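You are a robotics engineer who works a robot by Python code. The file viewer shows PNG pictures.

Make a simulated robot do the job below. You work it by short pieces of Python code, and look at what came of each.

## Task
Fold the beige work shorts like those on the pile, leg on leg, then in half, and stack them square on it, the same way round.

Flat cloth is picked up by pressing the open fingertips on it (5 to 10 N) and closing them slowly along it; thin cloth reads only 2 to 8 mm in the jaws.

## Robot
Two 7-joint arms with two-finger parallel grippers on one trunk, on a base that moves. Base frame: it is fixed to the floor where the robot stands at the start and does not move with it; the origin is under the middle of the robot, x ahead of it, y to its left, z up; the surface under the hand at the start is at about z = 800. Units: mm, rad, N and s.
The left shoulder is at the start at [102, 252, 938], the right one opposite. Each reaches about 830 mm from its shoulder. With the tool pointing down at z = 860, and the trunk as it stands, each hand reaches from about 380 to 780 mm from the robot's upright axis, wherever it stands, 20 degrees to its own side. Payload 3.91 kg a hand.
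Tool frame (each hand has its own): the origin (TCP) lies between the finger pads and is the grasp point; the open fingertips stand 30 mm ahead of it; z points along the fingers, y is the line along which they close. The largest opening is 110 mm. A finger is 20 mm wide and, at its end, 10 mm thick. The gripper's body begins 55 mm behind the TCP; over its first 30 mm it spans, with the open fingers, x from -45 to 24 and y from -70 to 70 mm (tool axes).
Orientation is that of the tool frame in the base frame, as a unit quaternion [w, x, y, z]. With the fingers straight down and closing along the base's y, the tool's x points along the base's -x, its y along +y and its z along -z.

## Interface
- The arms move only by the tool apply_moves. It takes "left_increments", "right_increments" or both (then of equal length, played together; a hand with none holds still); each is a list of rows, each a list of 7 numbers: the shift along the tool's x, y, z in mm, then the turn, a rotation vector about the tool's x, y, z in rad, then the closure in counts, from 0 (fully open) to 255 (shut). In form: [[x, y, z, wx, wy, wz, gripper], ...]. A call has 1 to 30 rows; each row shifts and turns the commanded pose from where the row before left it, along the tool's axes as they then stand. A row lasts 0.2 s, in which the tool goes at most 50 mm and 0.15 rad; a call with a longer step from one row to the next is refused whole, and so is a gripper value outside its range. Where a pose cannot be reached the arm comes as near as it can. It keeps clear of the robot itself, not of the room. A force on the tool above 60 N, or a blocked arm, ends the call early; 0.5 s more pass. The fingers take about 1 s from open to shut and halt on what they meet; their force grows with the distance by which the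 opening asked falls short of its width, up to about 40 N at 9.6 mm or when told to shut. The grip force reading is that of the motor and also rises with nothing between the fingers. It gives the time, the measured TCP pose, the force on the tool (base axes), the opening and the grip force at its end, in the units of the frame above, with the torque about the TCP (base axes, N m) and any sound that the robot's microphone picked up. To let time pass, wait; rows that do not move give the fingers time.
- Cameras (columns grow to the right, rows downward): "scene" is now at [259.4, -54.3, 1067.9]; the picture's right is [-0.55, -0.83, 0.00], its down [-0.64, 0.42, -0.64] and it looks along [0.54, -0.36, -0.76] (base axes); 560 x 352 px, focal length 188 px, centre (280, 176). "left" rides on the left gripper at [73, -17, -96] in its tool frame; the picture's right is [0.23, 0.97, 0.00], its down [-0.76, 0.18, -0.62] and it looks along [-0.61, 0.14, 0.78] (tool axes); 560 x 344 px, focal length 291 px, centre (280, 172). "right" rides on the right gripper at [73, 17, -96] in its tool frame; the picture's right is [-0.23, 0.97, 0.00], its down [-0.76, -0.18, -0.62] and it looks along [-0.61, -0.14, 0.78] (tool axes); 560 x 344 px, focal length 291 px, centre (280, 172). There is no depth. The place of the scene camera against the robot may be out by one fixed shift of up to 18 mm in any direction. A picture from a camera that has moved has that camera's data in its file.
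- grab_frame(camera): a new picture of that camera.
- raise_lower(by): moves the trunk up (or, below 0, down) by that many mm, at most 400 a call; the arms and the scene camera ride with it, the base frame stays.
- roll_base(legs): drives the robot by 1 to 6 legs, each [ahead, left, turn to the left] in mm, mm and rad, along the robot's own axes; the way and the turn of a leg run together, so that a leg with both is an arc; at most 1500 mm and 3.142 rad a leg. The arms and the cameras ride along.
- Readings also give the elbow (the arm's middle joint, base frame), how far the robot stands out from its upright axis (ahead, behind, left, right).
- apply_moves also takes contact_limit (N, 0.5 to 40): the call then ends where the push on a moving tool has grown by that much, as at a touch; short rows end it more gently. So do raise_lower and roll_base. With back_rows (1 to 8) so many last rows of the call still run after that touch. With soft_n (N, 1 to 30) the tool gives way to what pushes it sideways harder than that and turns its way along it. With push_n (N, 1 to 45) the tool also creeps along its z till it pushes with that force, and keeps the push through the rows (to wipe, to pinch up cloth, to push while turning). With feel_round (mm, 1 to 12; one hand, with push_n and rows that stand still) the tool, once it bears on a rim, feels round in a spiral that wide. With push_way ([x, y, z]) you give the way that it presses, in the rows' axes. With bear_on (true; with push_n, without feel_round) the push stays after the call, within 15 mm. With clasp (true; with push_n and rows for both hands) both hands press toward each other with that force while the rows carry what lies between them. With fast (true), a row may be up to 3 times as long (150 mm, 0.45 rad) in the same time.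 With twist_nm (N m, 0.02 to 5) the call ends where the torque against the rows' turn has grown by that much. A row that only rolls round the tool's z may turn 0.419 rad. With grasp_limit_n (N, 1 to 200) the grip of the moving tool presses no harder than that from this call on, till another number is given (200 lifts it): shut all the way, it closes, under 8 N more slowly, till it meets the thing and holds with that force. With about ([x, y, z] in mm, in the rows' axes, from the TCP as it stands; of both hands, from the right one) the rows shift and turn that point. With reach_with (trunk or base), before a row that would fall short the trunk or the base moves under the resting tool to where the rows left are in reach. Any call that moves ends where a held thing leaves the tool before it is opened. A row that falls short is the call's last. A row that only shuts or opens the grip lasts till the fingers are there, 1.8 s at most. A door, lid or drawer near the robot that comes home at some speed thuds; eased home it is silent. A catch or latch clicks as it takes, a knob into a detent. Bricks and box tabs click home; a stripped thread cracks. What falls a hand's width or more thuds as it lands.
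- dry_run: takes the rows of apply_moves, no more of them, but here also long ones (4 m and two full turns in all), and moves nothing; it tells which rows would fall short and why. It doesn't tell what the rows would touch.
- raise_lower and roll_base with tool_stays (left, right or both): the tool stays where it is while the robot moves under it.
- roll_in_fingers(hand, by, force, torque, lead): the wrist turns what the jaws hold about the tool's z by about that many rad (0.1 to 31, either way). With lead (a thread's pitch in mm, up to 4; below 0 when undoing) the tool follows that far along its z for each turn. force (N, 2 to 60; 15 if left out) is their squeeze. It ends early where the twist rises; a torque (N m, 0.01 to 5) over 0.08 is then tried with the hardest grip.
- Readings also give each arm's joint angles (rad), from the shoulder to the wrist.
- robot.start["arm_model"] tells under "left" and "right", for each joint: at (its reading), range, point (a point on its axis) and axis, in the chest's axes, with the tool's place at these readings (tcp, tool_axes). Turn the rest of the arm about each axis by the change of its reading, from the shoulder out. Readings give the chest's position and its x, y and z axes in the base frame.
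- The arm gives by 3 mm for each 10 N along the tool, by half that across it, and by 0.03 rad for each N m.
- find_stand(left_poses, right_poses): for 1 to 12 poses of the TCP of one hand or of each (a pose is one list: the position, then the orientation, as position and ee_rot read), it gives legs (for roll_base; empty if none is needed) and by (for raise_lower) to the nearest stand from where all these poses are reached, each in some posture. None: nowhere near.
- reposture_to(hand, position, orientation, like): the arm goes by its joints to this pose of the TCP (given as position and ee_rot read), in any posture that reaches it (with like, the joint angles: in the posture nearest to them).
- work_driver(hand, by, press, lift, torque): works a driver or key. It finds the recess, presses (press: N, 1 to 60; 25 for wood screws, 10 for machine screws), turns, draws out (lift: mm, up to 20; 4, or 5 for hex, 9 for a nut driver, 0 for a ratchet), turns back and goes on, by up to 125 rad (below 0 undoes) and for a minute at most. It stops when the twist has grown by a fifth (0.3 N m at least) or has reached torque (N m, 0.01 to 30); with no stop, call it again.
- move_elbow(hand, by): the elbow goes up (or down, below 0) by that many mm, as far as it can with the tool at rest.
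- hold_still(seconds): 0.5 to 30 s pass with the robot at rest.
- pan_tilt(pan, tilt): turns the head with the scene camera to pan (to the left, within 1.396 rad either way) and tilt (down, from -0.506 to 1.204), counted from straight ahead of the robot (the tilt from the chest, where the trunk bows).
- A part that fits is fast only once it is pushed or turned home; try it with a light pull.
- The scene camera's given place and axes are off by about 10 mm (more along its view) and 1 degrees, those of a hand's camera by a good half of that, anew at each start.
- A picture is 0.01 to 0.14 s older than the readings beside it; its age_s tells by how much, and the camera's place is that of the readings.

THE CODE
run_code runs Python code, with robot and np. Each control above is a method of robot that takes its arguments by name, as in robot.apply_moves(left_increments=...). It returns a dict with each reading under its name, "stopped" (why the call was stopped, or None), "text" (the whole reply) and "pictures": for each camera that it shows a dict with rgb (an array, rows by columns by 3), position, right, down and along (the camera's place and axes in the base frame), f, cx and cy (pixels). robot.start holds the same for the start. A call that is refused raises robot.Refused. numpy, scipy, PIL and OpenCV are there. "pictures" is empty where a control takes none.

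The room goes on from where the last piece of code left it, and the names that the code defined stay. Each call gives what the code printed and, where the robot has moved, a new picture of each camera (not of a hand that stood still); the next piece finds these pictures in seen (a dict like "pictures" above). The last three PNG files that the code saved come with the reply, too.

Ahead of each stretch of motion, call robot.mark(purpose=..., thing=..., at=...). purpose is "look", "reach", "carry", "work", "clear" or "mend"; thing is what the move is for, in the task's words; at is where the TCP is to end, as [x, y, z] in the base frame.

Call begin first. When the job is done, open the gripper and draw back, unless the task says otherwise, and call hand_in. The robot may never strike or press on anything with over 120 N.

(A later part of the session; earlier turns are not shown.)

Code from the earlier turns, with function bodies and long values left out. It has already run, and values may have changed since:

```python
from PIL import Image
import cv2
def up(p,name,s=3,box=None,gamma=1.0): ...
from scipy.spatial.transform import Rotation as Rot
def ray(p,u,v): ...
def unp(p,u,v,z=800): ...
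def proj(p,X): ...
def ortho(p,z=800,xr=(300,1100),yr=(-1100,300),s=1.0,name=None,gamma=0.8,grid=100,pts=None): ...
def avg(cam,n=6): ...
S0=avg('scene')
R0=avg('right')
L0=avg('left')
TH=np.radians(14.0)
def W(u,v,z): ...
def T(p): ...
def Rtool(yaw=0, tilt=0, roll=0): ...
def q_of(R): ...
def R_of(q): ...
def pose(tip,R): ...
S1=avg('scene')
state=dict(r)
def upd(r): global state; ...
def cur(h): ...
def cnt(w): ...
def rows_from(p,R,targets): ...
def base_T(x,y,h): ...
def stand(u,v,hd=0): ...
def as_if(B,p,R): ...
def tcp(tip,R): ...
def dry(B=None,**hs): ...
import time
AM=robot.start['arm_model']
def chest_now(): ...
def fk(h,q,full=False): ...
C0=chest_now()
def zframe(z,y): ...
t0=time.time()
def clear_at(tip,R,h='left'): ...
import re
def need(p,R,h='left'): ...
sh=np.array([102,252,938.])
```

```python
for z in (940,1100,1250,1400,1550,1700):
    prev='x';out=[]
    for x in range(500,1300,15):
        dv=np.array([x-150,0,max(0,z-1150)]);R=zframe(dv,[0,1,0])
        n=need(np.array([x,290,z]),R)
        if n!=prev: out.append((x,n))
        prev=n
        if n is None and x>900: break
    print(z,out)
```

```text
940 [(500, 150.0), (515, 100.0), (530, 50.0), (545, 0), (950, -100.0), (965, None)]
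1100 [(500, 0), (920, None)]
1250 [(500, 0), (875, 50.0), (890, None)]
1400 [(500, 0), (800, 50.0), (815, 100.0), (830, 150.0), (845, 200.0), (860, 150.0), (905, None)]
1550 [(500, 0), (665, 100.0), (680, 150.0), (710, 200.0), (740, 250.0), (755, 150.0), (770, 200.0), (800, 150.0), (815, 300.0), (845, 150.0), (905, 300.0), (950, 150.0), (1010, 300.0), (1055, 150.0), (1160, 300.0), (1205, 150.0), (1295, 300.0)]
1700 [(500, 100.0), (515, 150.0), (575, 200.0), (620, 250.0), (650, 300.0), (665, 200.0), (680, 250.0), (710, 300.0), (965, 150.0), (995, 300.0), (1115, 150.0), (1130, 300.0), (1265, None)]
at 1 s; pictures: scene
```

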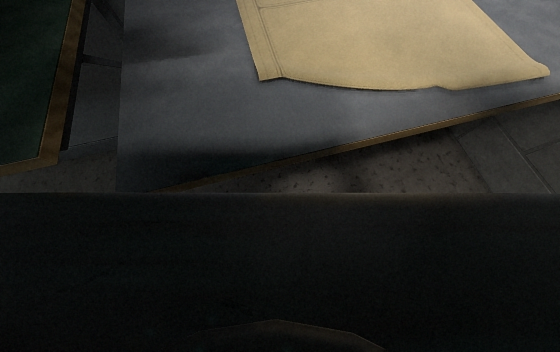

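```python
def show(r,keys=('position','ft_force','width','elbow','joint angles')):
    print('t',r.get('time'),'stopped:',r['stopped'],'base',r.get('robot x, y, heading'))
    for h in('left','right'):
        if h+'_position' in r:
            p=np.array(r[h+'_position']);R=R_of(r[h+'_ee_rot'])
            print(' ',h,'tip(uvz)',T(p+30*R[:,2]).round(1),'F',r[h+'_ft_force'],'w',r[h+'_width'],'gf',r[h+'_finger_force'],'elbow',T(r[h+'_elbow']).round(),'q',r[h+'_joint angles'])
    ex=[l for l in r['text'].split('\n') if not re.match(r'(time|left_|right_|trunk travel|robot x|stands out|chest|head pan)',l)]
    if ex: print(' ',ex)
def base_uv():
    x,y,h=state['robot x, y, heading'];t=T([x,y,0]);return t[0],t[1],np.degrees(h-TH)
def leg(B1,B2):
    D=np.linalg.inv(B1)@B2;a=np.arctan2(D[1,0],D[0,0]);d=D[:2,3]
    if abs(a)<1e-6: return [float(d[0]),float(d[1]),0.]
    A=np.array([[np.sin(a),-(1-np.cos(a))],[1-np.cos(a),np.sin(a)]])/a
    v=np.linalg.solve(A,d);return [float(v[0]),float(v[1]),float(a)]
def Bnow(): return base_T(*state['robot x, y, heading'])
robot.mark(purpose="reach",thing="far leg of the beige work shorts",at=list(W(980,-540,830)))
r=upd(robot.raise_lower(by=150,tool_stays='both'));show(r);print(r['chest position'],r['chest axes'],r['stands out'],r['trunk travel left (down, up)'])
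r=upd(robot.roll_base(legs=[leg(Bnow(),stand(0,-335))]));show(r);print(base_uv())
r=upd(robot.pan_tilt(pan=-0.15,tilt=0.95))
S2=avg('scene');print(S2['position'],S2['along'])
ortho(S2,z=803,xr=(250,1400),yr=(-1300,300),s=0.9,name='a.png');
```

```text
t 4.2 stopped: None base [-1.1, -1.9, 0.003]
  left tip(uvz) [ 572.6   -3.2 1061.4] F [-0.3, 0.0, -0.2] w 110.0 gf 0.0 elbow [ 432.  266. 1225.] q [2.594, 0.428, -1.721, 1.367, 1.988, -1.714, 0.939]
  right tip(uvz) [ 363.7 -400.8 1102. ] F [0.0, -0.1, 0.0] w 110.0 gf 0.1 elbow [  71. -498. 1312.] q [0.166, 2.386, 0.679, 1.791, 2.325, -1.532, 0.646]
[56.5, 0.1, 1093.1] [[0.8576, 0.0, -0.5143], [0.0, 1.0, 0.0], [0.5143, 0.0, 0.8576]] [610.0, 310.0, 440.0, 550.0] [-347.0, 167.0]
t 8.0 stopped: None base [84.4, -322.0, 0.243]
  left tip(uvz) [ 557.1 -199.1 1062.3] F [-0.1, -0.3, 0.2] w 110.0 gf 0.0 elbow [ 356.   29. 1226.] q [2.595, 0.428, -1.719, 1.368, 1.988, -1.716, 0.939]
  right tip(uvz) [ 449.4 -636.  1103. ] F [0.0, -0.2, 0.0] w 110.0 gf 0.1 elbow [ 188. -800. 1312.] q [0.169, 2.386, 0.679, 1.789, 2.325, -1.536, 0.644]
(np.float64(3.994108914601096), np.float64(-332.85343184948283), np.float64(-0.07712557832099655))
[ 302.  -283.1 1215.4] [ 0.5803  0.0526 -0.8127]
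at 9 s; pictures: scene, right, left, a.png
```

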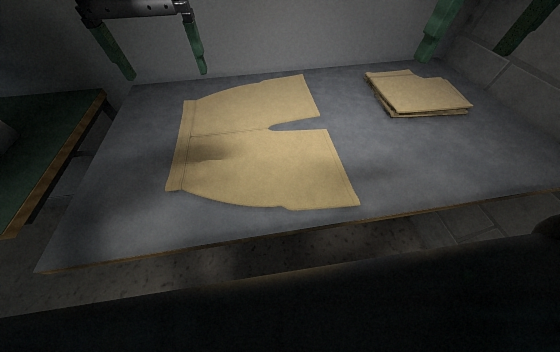

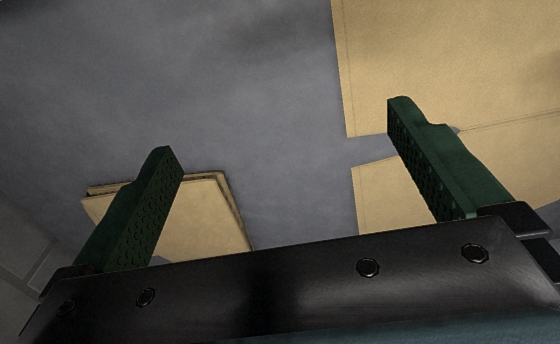

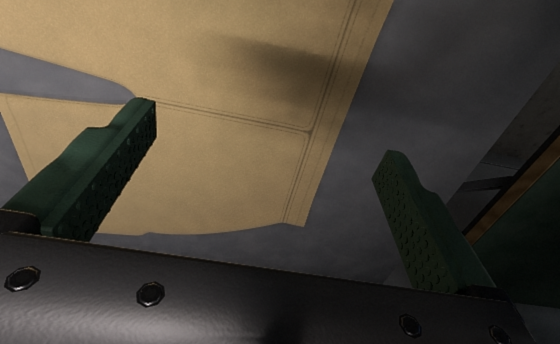

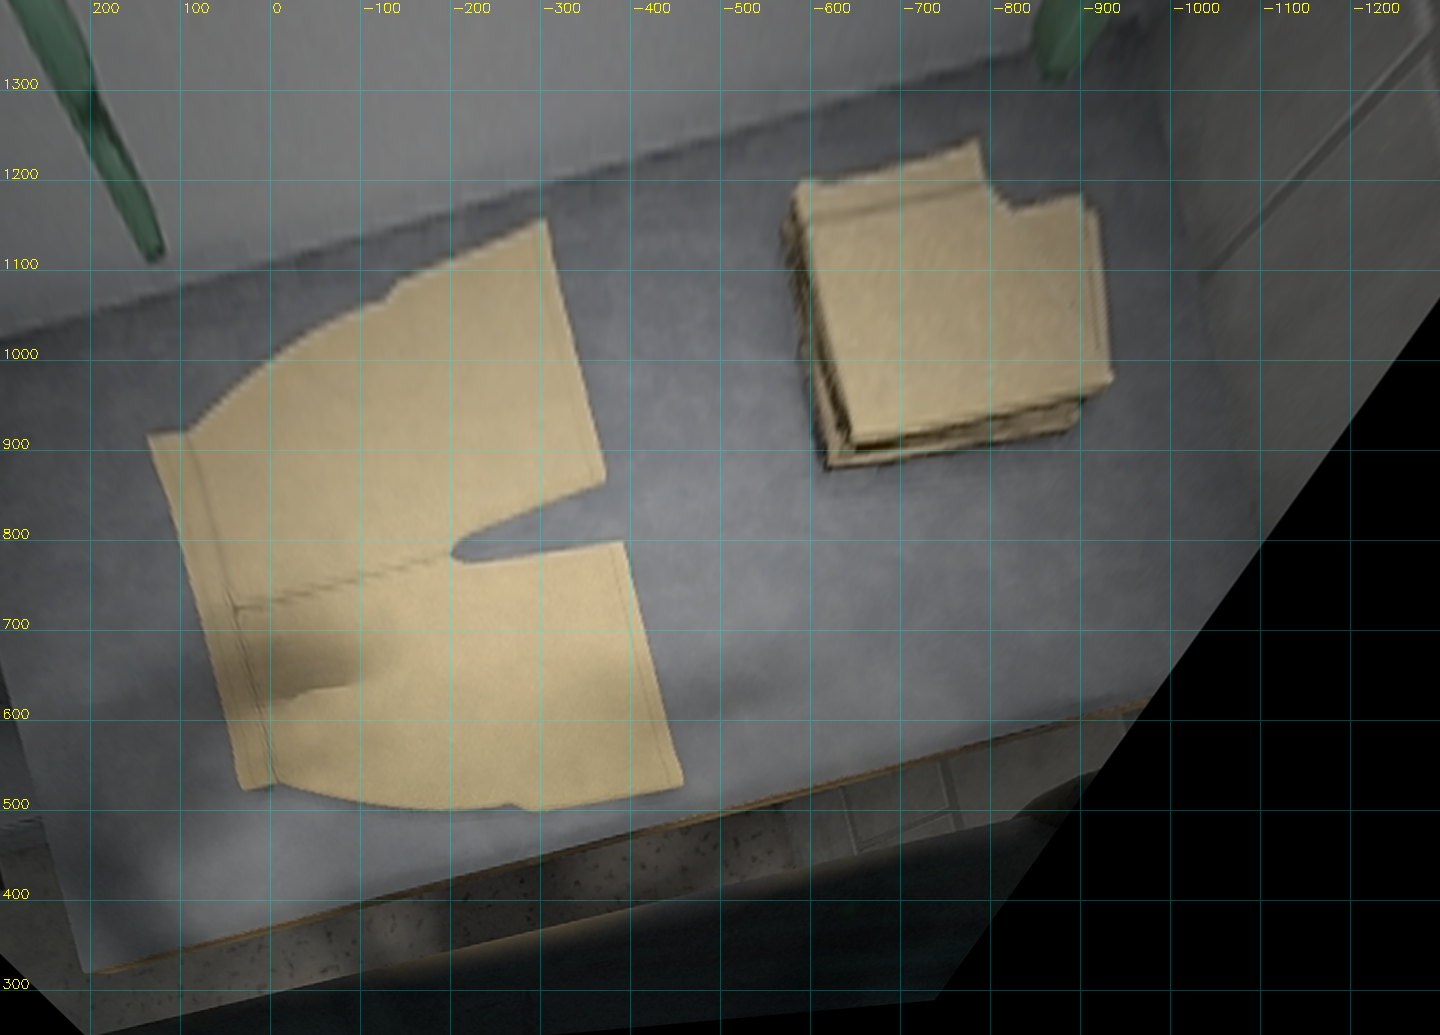

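```python
R2=avg('right');L2=avg('left')
def tortho(p,z=803,ur=(320,1080),vr=(-700,0),s=1.5,name=None,gamma=0.8,grid=50,pts=None,lines=None):
    q=dict(p)
    for k in('position','right','down','along'): q[k]=T(p[k])
    im=ortho(q,z,ur,vr,s,None,gamma,grid,pts)
    if lines is not None:
        for L in lines:
            L=np.array(L);cv2.polylines(im,[np.stack([(vr[1]-L[:,1])*s,(ur[1]-L[:,0])*s],1).round().astype(np.int32)],True,(255,0,0),1)
    if name: Image.fromarray(im).save(name)
    return im
def clothness(p):
    im=p['rgb'].astype(float)
    return (im[...,0]-im[...,2])
# subpixel outline of the flat shorts in each picture
from scipy import ndimage as ndi
def outline(p,seed):
    im=p['rgb'].astype(float)
    c=(im[...,0]-im[...,2])/(im.sum(-1)/3+10)
    S=4
    cb=cv2.resize(c,None,fx=S,fy=S,interpolation=cv2.INTER_CUBIC)
    m=(cb>0.17).astype(np.uint8)
    lab,n=ndi.label(m);
    keep=np.zeros_like(m)
    for sd in seed:
        uv=(proj(p,sd)*S).astype(int)
        if 0<=uv[0]<m.shape[1] and 0<=uv[1]<m.shape[0] and lab[uv[1],uv[0]]>0: keep|=(lab==lab[uv[1],uv[0]]).astype(np.uint8)
    cs,_=cv2.findContours(keep,cv2.RETR_EXTERNAL,cv2.CHAIN_APPROX_NONE)
    return [(c[:,0,:]+0.5)/S for c in cs]
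tortho(S2,name='a.png');tortho(R2,vr=(-1150,-250),name='b.png');tortho(L2,name='c.png');
```

```text
at 9 s; pictures: a.png, b.png, c.png
```

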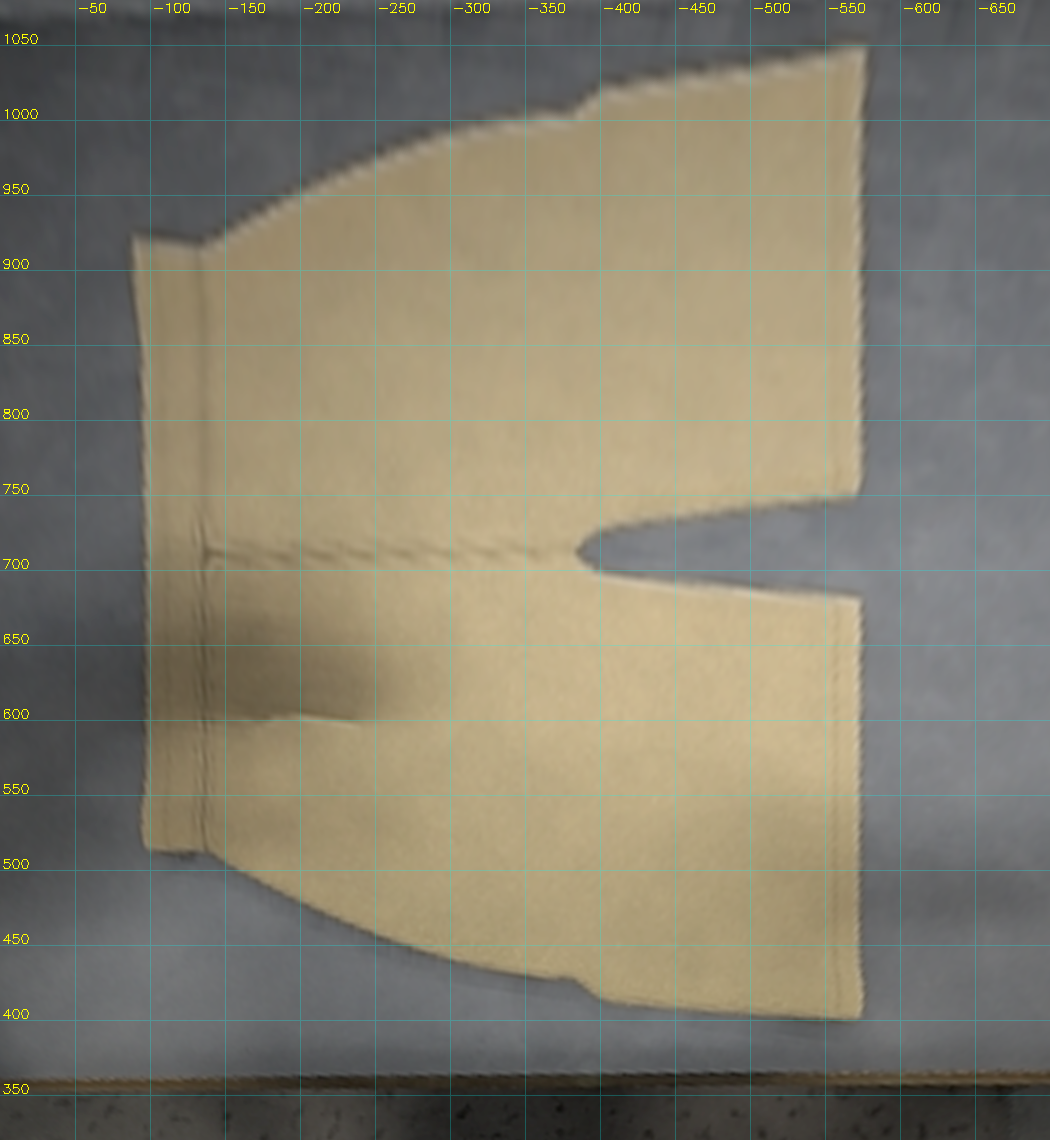

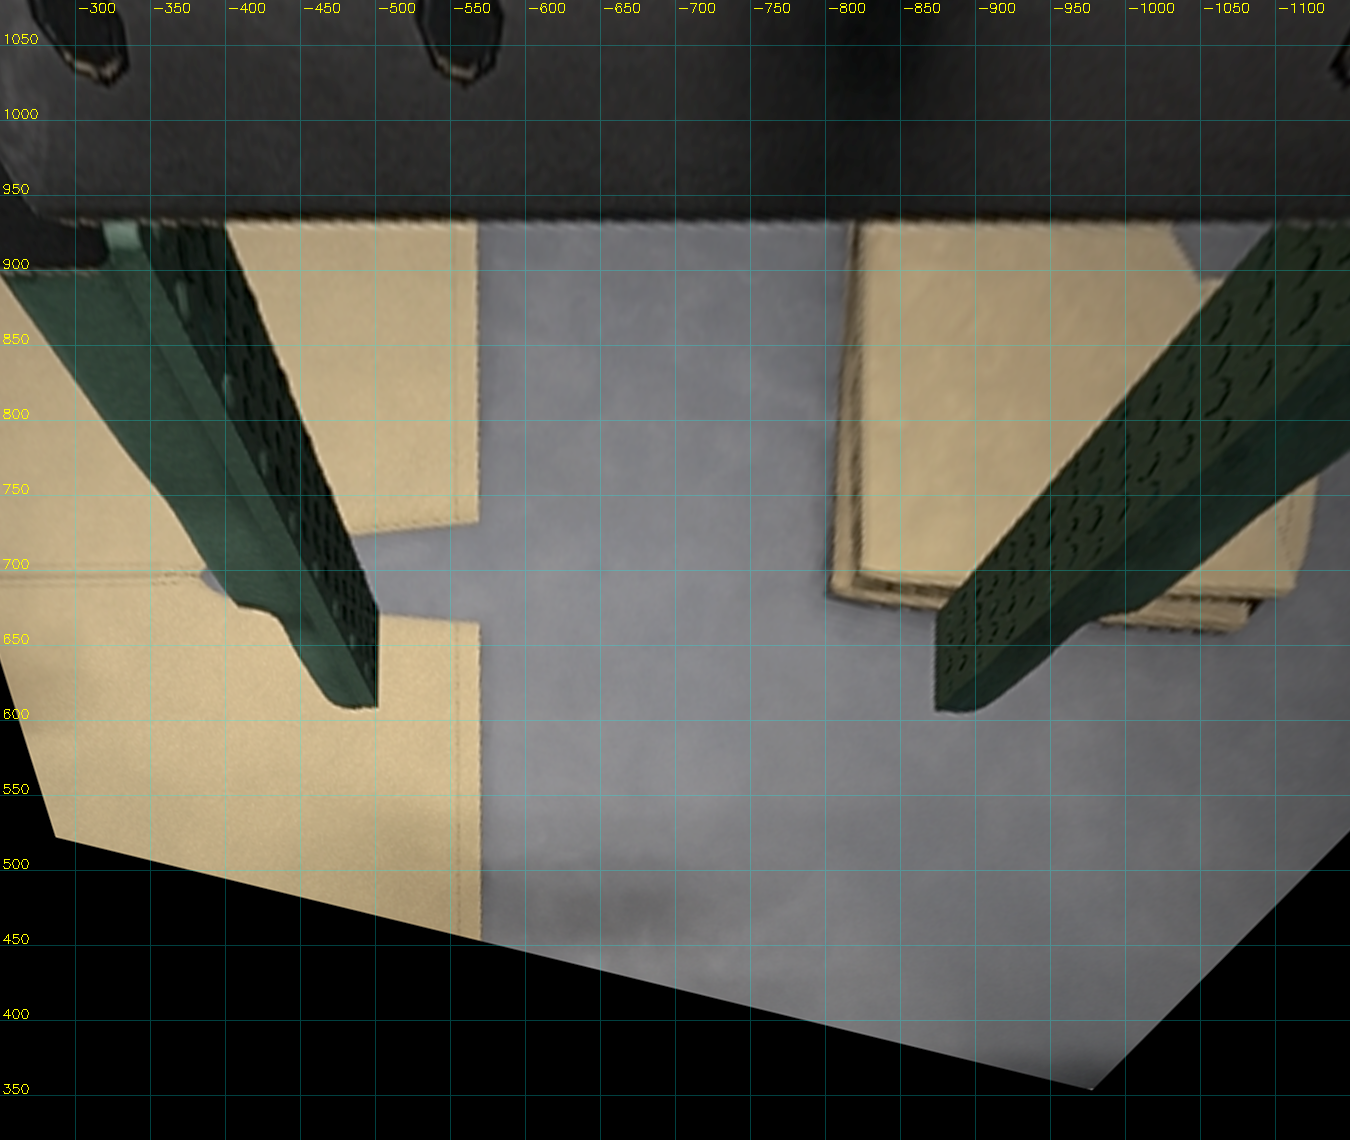

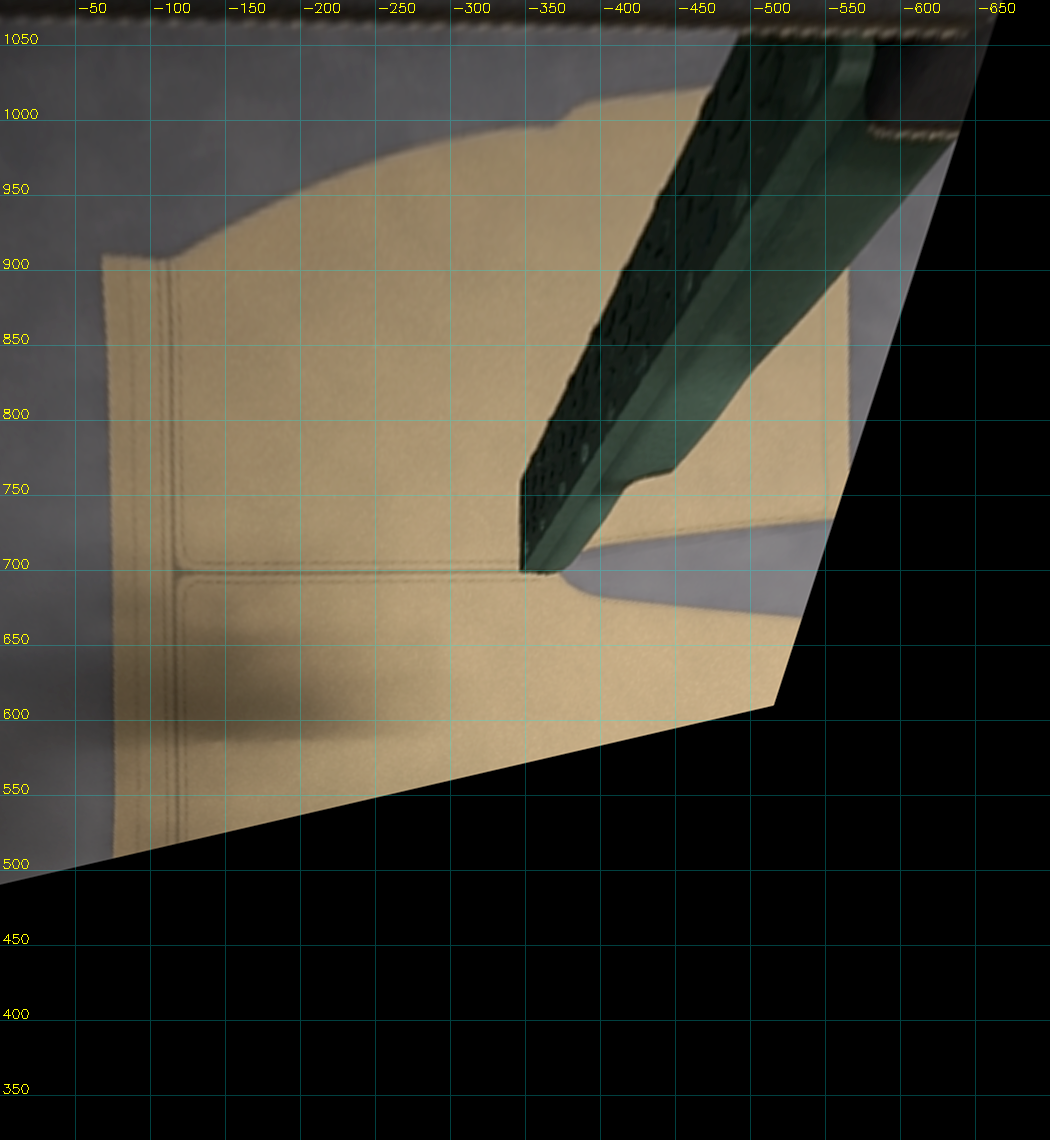

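```python
def crop(p,box,s=8,gamma=0.6,pts=None):
    im=p['rgb'][box[1]:box[3],box[0]:box[2]]
    im=(255*(im/255.)**gamma).astype(np.uint8)
    im=cv2.resize(im,None,fx=s,fy=s,interpolation=cv2.INTER_CUBIC)
    if pts is not None:
        for q in pts: cv2.circle(im,(int((q[0]-box[0])*s),int((q[1]-box[1])*s)),3,(255,0,0),-1)
    return im
def tips(h,p,w=110):
    P,R=cur(h);return proj(p,np.array([P+R@np.array([x,y,30.]) for y in(-w/2,w/2) for x in(10,-10)]))
tr=tips('right',R2);tl=tips('left',L2);print(tr,tl)
a=np.hstack([crop(R2,(130,130,210,210),pts=tr),crop(R2,(360,80,440,160),pts=tr)])
b=np.hstack([crop(L2,(105,80,185,160),pts=tl),crop(L2,(350,130,430,210),pts=tl)])
Image.fromarray(np.vstack([a,b])).save('a.png')
```

```text
[[167.29316104 135.71115994]
 [184.40595478 166.53700501]
 [393.09835385  87.00778224]
 [392.8474859  125.36013493]] [[163.90109984  89.88904005]
 [164.58478018 127.94313118]
 [389.80323777 137.12492346]
 [373.08331316 167.81938888]]
at 9 s; pictures: a.png
```

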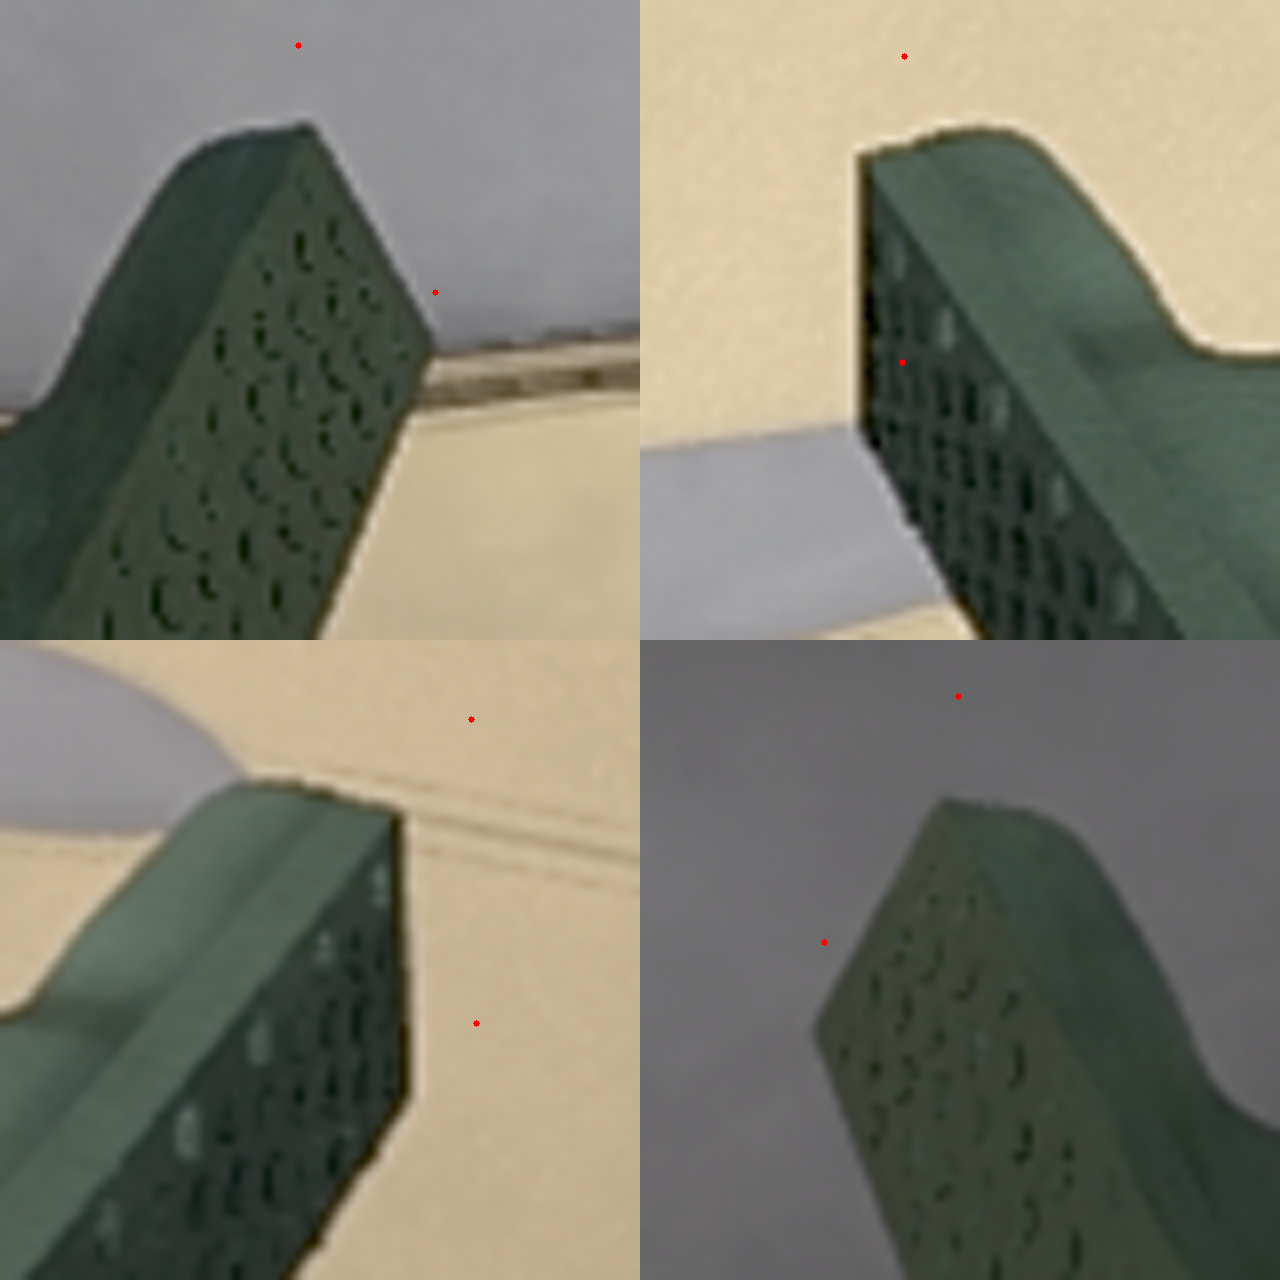

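```python
from scipy.optimize import least_squares
def px_base(p,x,y,z=800): return proj(p,[x,y,z])
def px_tab(p,u,v,z=803): return proj(p,W(u,v,z))
obs=[]
for n,(x,y) in dict(wf=(917,122),wn=(515,24),T=(716,32),cr=(779,-208),hni=(798,-410),hfi=(865,-390)).items(): obs.append(('scene',S0,n,px_base(S0,x,y)))
for n,(x,y) in dict(wf=(895,137),T=(706,41),cr=(767,-202),hni=(780,-396),hfi=(847,-377),hno=(509,-466)).items(): obs.append(('right',R0,n,px_base(R0,x,y)))
for n,(x,y) in dict(wf=(903,137),T=(708,47),cr=(771,-199)).items(): obs.append(('left',L0,n,px_base(L0,x,y)))
for n,(u,v) in dict(wf=(922.7,-88.7),wn=(514,-96),T=(711.3,-137.3),cr=(711.3,-384),hni=(681.3,-574),hfi=(750.7,-574),hno=(400.7,-575.3),hfo=(1049.3,-578)).items(): obs.append(('scene',S2,n,px_tab(S2,u,v)))
for n,(u,v) in dict(cr=(696,-383.3),hni=(664,-569.3),hfi=(732.7,-569.3)).items(): obs.append(('right',R2,n,px_tab(R2,u,v)))
for n,(u,v) in dict(wf=(910,-68),T=(699.3,-117.3),cr=(698.7,-373.3)).items(): obs.append(('left',L2,n,px_tab(L2,u,v)))
obs.append(('scene',S0,'hfo',np.array([648/3,155/3])))
obs.append(('scene',S0,'hno',np.array([1075/3,326/3])))
obs.append(('scene',S1,'wn',np.array([779/3,242/3])))
obs.append(('scene',S1,'T',np.array([773/3,22/3])))
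obs.append(('scene',S1,'hno',np.array([1652/3,222/3])))
tipobs={'right':[(168.75,145.25),(184.5,173.1),(387.4,99.4),(387.4,133.75)],'left':[(155.25,101.9),(156.4,137.5),(388.1,149.75),(371.5,178.75)]}
HP={h:cur(h) for h in('left','right')};HPIC={'left':L2,'right':R2}
def corr(p,e):
    A=np.stack([p['right'],p['down'],p['along']],1).astype(float);A2=A@Rot.from_rotvec(e[3:6]).as_matrix()
    q=dict(p);q['position']=np.array(p['position'])+A@e[:3]+(e[6:9] if len(e)>6 else 0);q['right'],q['down'],q['along']=A2.T;return q
def ba(obs,zprior=None,verbose=True):
    names=sorted({o[2] for o in obs})
    init=[]
    for n in names:
        o=[o for o in obs if o[2]==n][0];init+=list(unp(o[1],*o[3],808))
    x0=np.array([0]*21+[30,9,808]+init,float)
    def unpack(x): return {'scene':x[:9],'left':x[9:15],'right':x[15:21]},x[21:24],dict(zip(names,x[24:].reshape(-1,3)))
    def res(x):
        E,g,X=unpack(x);r=[]
        for cam,p,n,uv in obs: r+=list((proj(corr(p,E[cam]),X[n])-uv)/(0.7 if cam=='scene' else 1.5))
        for h in HP:
            P,R=HP[h];pr=proj(corr(HPIC[h],E[h]),np.array([P+R@np.array([a,b,g[0]]) for b in(-55,55) for a in(g[1],-g[1])]))
            r+=list((pr-tipobs[h]).ravel()/0.7)
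            r+=list(E[h][:3]/3.5)+list(E[h][3:]/0.008)
        r+=list(E['scene'][:3]/7)+list(E['scene'][3:6]/0.012)+list(E['scene'][6:]/8)
        r+=[(g[0]-30)/3,(g[1]-9)/1]
        for n in names:
            if n in('wf','wn','hno','hfo'): r.append((X[n][2]-g[2]-3)/4)
            elif n in('T','cr','hni','hfi'): r.append((X[n][2]-g[2])/1)
        if zprior: r.append((g[2]-zprior[0])/zprior[1])
        return np.array(r)
    s=least_squares(res,x0,x_scale='jac');E,g,X=unpack(s.x)
    if verbose:
        print('cost',s.cost,len(s.fun),'g',g.round(1))
        for k in E: print(k,E[k].round(3))
        for n in X: print(n,T(X[n]).round(1))
    return E,g,X
E,g,X=ba(obs)
tortho(corr(S2,E['scene']),z=g[2],ur=(300,1100),vr=(-1300,150),s=1.1,name='a.png');
```

```text
cost 17.60824503540106 115 g [ 28.7   9.4 803.2]
scene [ 3.4790e+00  8.9580e+00 -1.2161e+01 -1.4000e-02 -1.7000e-02 -3.0000e-03
 -6.7130e+00  2.0100e-01  4.5080e+00]
left [ 3.072e+00 -4.129e+00  3.174e+00  7.000e-03 -5.000e-03 -4.000e-03]
right [-8.420e-01 -2.571e+00 -5.199e+00  4.000e-03  1.200e-02  0.000e+00]
T [ 690.6 -120.9  803.4]
cr [ 691.8 -372.   802.5]
hfi [ 726.8 -561.4  803. ]
hfo [1007.3 -558.7  808. ]
hni [ 657.2 -563.1  803.2]
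hno [ 377.6 -566.8  806.2]
wf [884.3 -78.9 812.9]
wn [488.1 -82.8 806. ]
at 9 s; pictures: a.png
```

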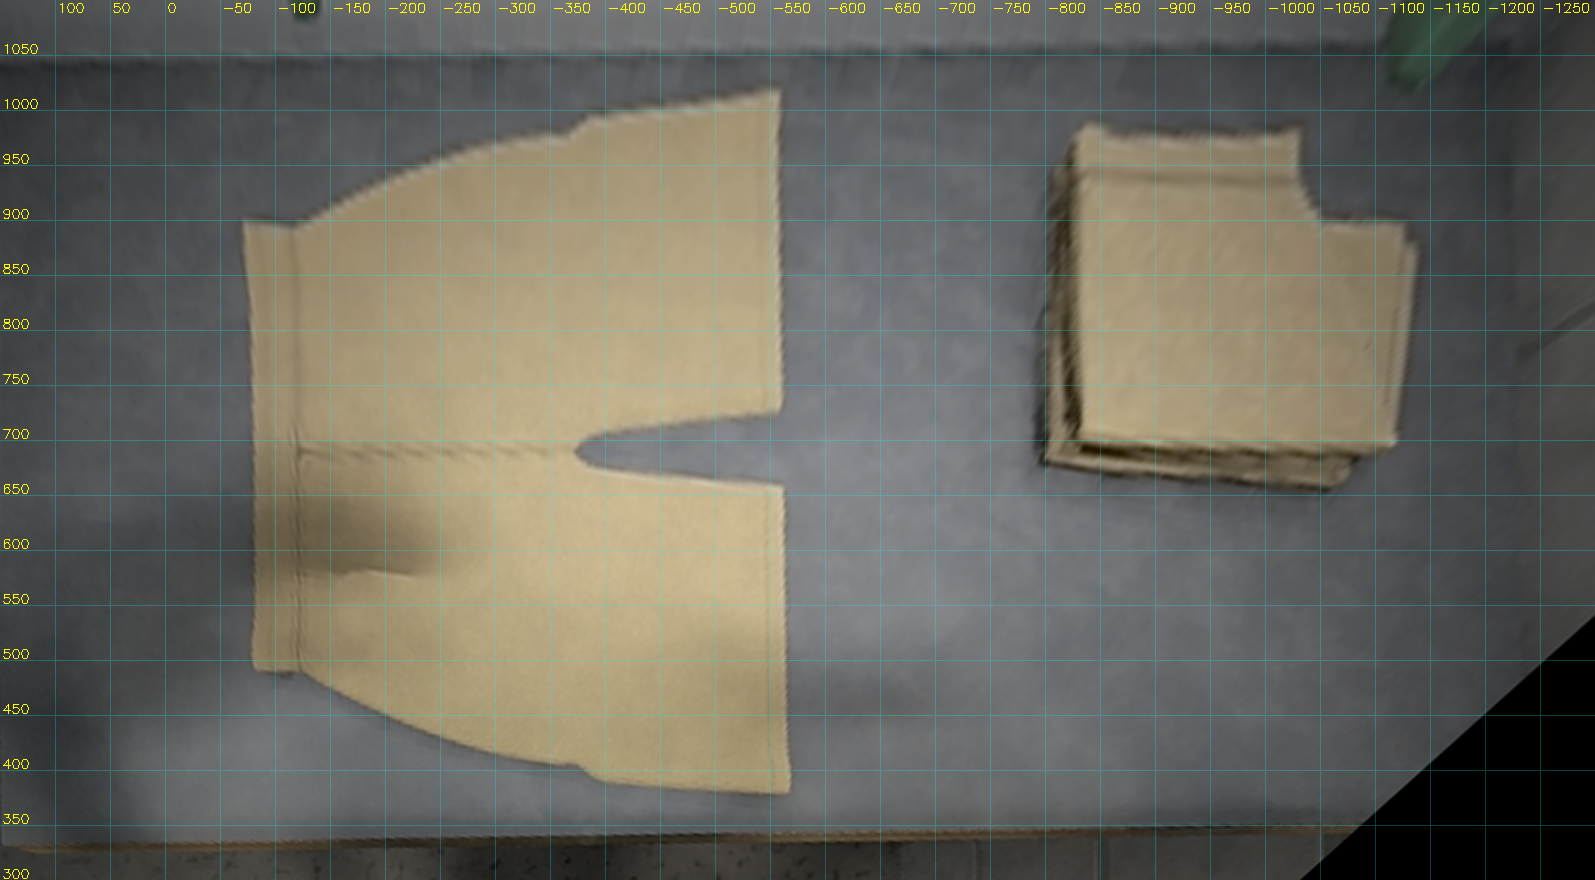

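```python
Bn=Bnow()
def toW(p,R): return Bn[:3,:3]@np.array(p,float)+Bn[:3,3],Bn[:3,:3]@R
def clear_rel(tip,R,h='left'):
    p0,Rw=toW(np.array(tip)+[200,0,0],R);p1,_=toW(tip,R)
    tg=[(tcp(p0,Rw),Rw,255),(tcp(p1,Rw),Rw,255)]
    d=robot.dry_run(**{h+'_increments':rows_from(*cur(h),tg)})['text']
    return ('every row' in d) or ('another posture' in d), d
for z in (900,850,810,770,720,650,550,450):
  for y in (0,120):
    R=zframe([-0.7,-0.7,-0.3 if z>700 else -1.5],[0,0,1])
    out=None
    for x in range(340,-20,-10):
        ok,d=clear_rel([x,y,z],R)
        if ok: out=x
        elif out is not None: break
    print(z,y,out,d[28:110])
CH=np.linalg.inv(Bn)@chest_now();print(CH)
```

```text
900 0 130 row 2 (row 2: joint 4, 7 at its end (1 is at the shoulder); short by 8.0 mm and 0.
900 120 150 row 2 (row 2: joint 4 at its end (1 is at the shoulder); short by 9.0 mm and 0.0 r
850 0 100 row 2 (row 2: the arm would meet the robot's body; short by 9.0 mm and 0.0 rad; th
850 120 120 row 2 (row 2: joint 4 at its end (1 is at the shoulder); short by 4.0 mm and 0.0 r
810 0 80 row 2 (row 2: the arm would meet the robot's body; short by 5.0 mm and 0.0 rad; th
810 120 80 row 2 (row 2: the arm would meet the robot's body; short by 6.0 mm and 0.0 rad; th
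770 0 50 row 2 (row 2: the arm would meet the robot's body; short by 13.0 mm and 0.0 rad; t
770 120 50 row 2 (row 2: the arm would meet the robot's body; short by 12.0 mm and 0.0 rad; t
720 0 30 row 2 (row 2: the arm would meet the robot's body; short by 3.0 mm and 0.0 rad; th
720 120 30 row 2 (row 2: the arm would meet the robot's body; short by 3.0 mm and 0.0 rad; th
650 0 10 row 1, 2 (row 1: joint 3, 7 at its end (1 is at the shoulder); short by 74.0 mm an
650 120 20 row 1, 2 (row 1: joint 3, 7 at its end (1 is at the shoulder); short by 90.0 mm an
550 0 40 row 1, 2 (row 1: joint 3, 7 at its end (1 is at the shoulder); short by 78.0 mm an
550 120 90 row 2 (row 2: joint 3, 7 at its end (1 is at the shoulder); short by 189.0 mm and 
450 0 130 row 2 (row 2: joint 3, 7 at its end (1 is at the shoulder); short by 102.0 mm and 
450 120 180 row 2 (row 2: joint 3, 7 at its end (1 is at the shoulder); short by 26.0 mm and 0
[[ 8.57610002e-01  1.46529201e-03  5.14323591e-01  5.33588368e+01]
 [-1.18925608e-03  1.00002775e+00 -7.77092686e-04 -4.52253729e-01]
 [-5.14300000e-01  0.00000000e+00  8.57600000e-01  1.09310000e+03]
 [ 0.00000000e+00  0.00000000e+00  0.00000000e+00  1.00000000e+00]]
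at 9 s; pictures: scene
```

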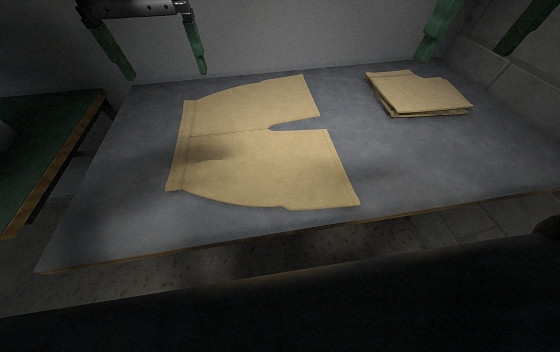

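```python
LIM=np.array(AM['left']['range'])
def ik(h,B,p,R,q0,elb=None,we=0.0,n=80):
    M=np.linalg.inv(B@CH);pc=M[:3,:3]@p+M[:3,3];Rc=M[:3,:3]@R
    q=np.array(q0,float)
    for it in range(n):
        P,Rt,pts,ax=fk(h,q,True)
        e=np.r_[(pc-P)/300,Rot.from_matrix(Rc@Rt.T).as_rotvec()]
        J=np.vstack([np.cross(ax,P-pts).T/300,ax.T])
        if np.linalg.norm(e)<2e-4: break
        free=np.ones(7,bool)
        for k in range(3):
            Jf=J*free;dq=Jf.T@np.linalg.solve(Jf@Jf.T+1e-3*np.eye(6),e)
            bad=((q<=LIM[:,0]+1e-3)&(dq<0))|((q>=LIM[:,1]-1e-3)&(dq>0))
            if not bad.any(): break
            free&=~bad
        dq*=min(1,0.3/max(1e-9,np.abs(dq).max()));q=np.clip(q+dq,LIM[:,0],LIM[:,1])
    P,Rt,pts,ax=fk(h,q,True);M=B@CH
    return q,np.linalg.norm(e)<3e-3,T(M[:3,:3]@pts[3]+M[:3,3])
def sols(h,B,p,R,n=40,seed=0):
    rg=np.random.default_rng(seed);out=[]
    for i in range(n):
        q,ok,el=ik(h,B,p,R,rg.uniform(LIM[:,0]*0.8+0.2*LIM[:,1],LIM[:,1]*0.8+0.2*LIM[:,0]),n=50)
        if ok: out.append((np.minimum(q-LIM[:,0],LIM[:,1]-q).min(),q,el))
    return sorted(out,key=lambda s:-s[0])
np.set_printoptions(suppress=True,precision=3,linewidth=160)
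BF=stand(205,-325);BN=stand(-90,-325)
for nm,h,B,tip,t in [('pinch','right',BF,(997,-525,805),28),('top','right',BF,(691,-500,1070),33),('end','right',BN,(405,-500,820),60),('pinch','left',BF,(877,-118,805),8),('top','left',BF,(691,-145,970),28),('end','left',BN,(520,-145,820),45)]:
    R=Rtool(0,t);S=sols(h,B,tcp(W(*tip),R),R,n=25)
    print(nm,h,len(S))
    for s in S[:8:2]: print('   ',round(s[0],2),s[1].round(2),s[2].round())
```

```text
pinch right 18
    0.61 [ 2.03  0.22 -1.74  0.64  1.43 -0.96  0.51] [ 605. -621. 1050.]
    0.57 [ 1.81  0.17 -0.99  0.64  0.79 -1.17  0.39] [ 597. -610. 1000.]
    0.49 [ 1.72  0.09 -0.6   0.64  0.46 -1.24  0.28] [ 593. -591.  980.]
    0.37 [ 1.67 -0.03 -0.19  0.64  0.09 -1.28  0.14] [ 589. -562.  969.]
top right 15
    0.34 [ 2.5   0.79 -1.42  2.18  1.48 -1.66  1.37] [ 509. -794. 1184.]
    0.21 [-0.35  2.35  1.4   2.18  1.57 -1.45  1.38] [ 477. -793. 1239.]
    0.09 [ 2.19  0.71 -1.05  2.18 -1.79  1.92 -1.81] [ 542. -775. 1118.]
    0.06 [ 2.15  0.69 -1.01  2.18  1.33 -1.95  1.32] [ 546. -771. 1110.]
end right 18
    0.12 [ 1.11  0.78 -1.12  2.39 -0.14 -1.52  1.26] [ 130. -791.  874.]
    0.12 [ 0.92  0.69 -0.91  2.39 -0.18 -1.49  1.08] [  99. -771.  837.]
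    0.12 [ 0.48  0.12 -0.37  2.39 -0.28 -1.31  0.35] [ -12. -607.  750.]
    0.12 [ 0.38 -0.22 -0.2   2.39 -0.28 -1.2  -0.03] [ -42. -499.  759.]
pinch left 13
    0.55 [ 2.23  0.41 -2.02  1.11  1.76 -1.16  0.67] [ 591.   34. 1107.]
    0.41 [ 2.29  0.38 -2.15  1.11  1.88 -1.09  0.65] [ 592.   26. 1123.]
    0.27 [ 2.35  0.33 -2.3   1.11 -1.12  1.01 -2.53] [ 593.   14. 1140.]
    0.15 [ 1.53  0.16 -0.43  1.11 -2.7   1.86 -2.82] [567. -34. 923.]
top left 15
    0.26 [ 2.29  0.84 -1.48  2.25  1.32 -1.59  1.41] [ 517.  153. 1129.]
    0.23 [-0.47  2.34  1.23  2.25  1.42 -1.32  1.46] [ 495.  146. 1207.]
    0.08 [-0.14  2.48  0.85  2.25  1.53 -1.01  1.49] [ 467.  112. 1285.]
    0.02 [-0.07  2.54  0.76  2.25  1.56 -0.93  1.5 ] [ 458.   97. 1305.]
end left 19
    0.54 [ 1.64  0.74 -1.33  1.97  0.49 -1.34  1.25] [222. 129. 969.]
    0.54 [ 1.36  0.64 -0.97  1.97  0.38 -1.45  1.02] [199. 105. 903.]
    0.44 [ 1.04  0.31 -0.49  1.97  0.13 -1.56  0.56] [157.  16. 813.]
    0.43 [ 0.96  0.13 -0.33  1.97  0.   -1.58  0.35] [141. -39. 791.]
at 9 s; pictures: none, as the robot has not moved
```

```python
Rr=Rtool(0,28)
ph=tcp(W(700,-533,960),Rr)
q,ok,el=ik('right',Bnow(),ph,Rr,[2.2,0.4,-1.7,1.1,1.5,-1.2,0.7]);print(q,ok,el)
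robot.mark(purpose="reach",thing="hem corner of the far leg",at=list(ph))
r=upd(robot.reposture_to(hand='right',position=[float(x) for x in ph],orientation=[float(x) for x in q_of(Rr)],like=[float(x) for x in q]));show(r)
R3=avg('right',4)
robot.mark(purpose="reach",thing="far leg of the beige work shorts",at=list(tcp(W(900,-527,960),Rr)))
r=upd(robot.roll_base(legs=[leg(Bnow(),stand(203,-327))]));show(r);print(base_uv(),r['stands out'])
```

```text
[ 2.344  0.555 -1.728  1.389  1.402 -1.247  0.877] True [ 364.922 -736.604 1147.115]
t 14.3 stopped: None base [84.5, -322.1, 0.243]
  left tip(uvz) [ 557.1 -198.7 1062.2] F [-0.2, 0.2, 0.2] w 110.0 gf 0.1 elbow [ 356.   29. 1226.] q [2.595, 0.428, -1.719, 1.368, 1.988, -1.716, 0.939]
  right tip(uvz) [ 700.4 -533.1  960.3] F [-0.6, -0.7, -0.2] w 110.0 gf 0.1 elbow [ 367. -737. 1136.] q [2.297, 0.557, -1.651, 1.382, 1.361, -1.292, 0.864]
t 16.2 stopped: None base [273.0, -271.6, 0.244]
  left tip(uvz) [ 757.1 -192.6 1061.7] F [0.0, -0.1, 0.2] w 110.0 gf 0.0 elbow [ 555.   35. 1226.] q [2.595, 0.428, -1.719, 1.368, 1.988, -1.716, 0.939]
  right tip(uvz) [ 900.2 -526.2  959.2] F [-0.6, -0.6, -0.1] w 110.0 gf 0.1 elbow [ 567. -732. 1135.] q [2.295, 0.56, -1.651, 1.389, 1.356, -1.288, 0.869]
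(np.float64(199.1847464284773), np.float64(-329.57699675526993), np.float64(-0.019829798807914172)) [710.0, 310.0, 440.0, 480.0]
at 16 s; pictures: scene, right, left
```

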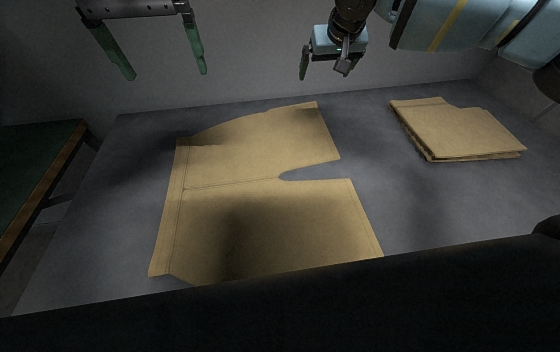

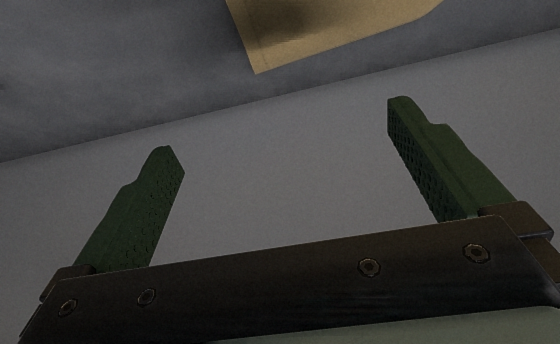

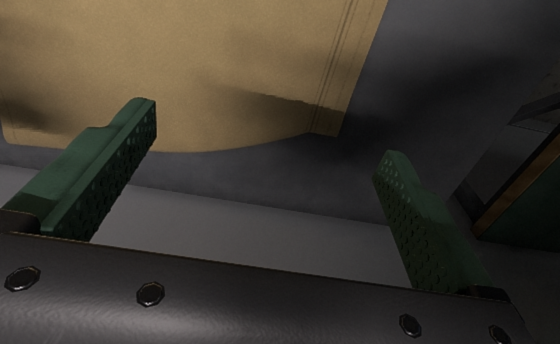

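```python
S4=avg('scene');R4=avg('right');L4=avg('left')
def C(cam,p): return corr(p,E[cam])
a=tortho(C('right',R4),ur=(900,1080),vr=(-700,-350),s=3)
b=tortho(C('left',L4),ur=(800,1080),vr=(-350,0),s=3)
Image.fromarray(np.vstack([a,b])).save('a.png')
up(R3,'b.png',2.5,gamma=0.7)
up(S4,'c.png',9,box=(375,80,545,180),gamma=0.7)
```

```text
at 16 s; pictures: a.png, b.png, c.png
```

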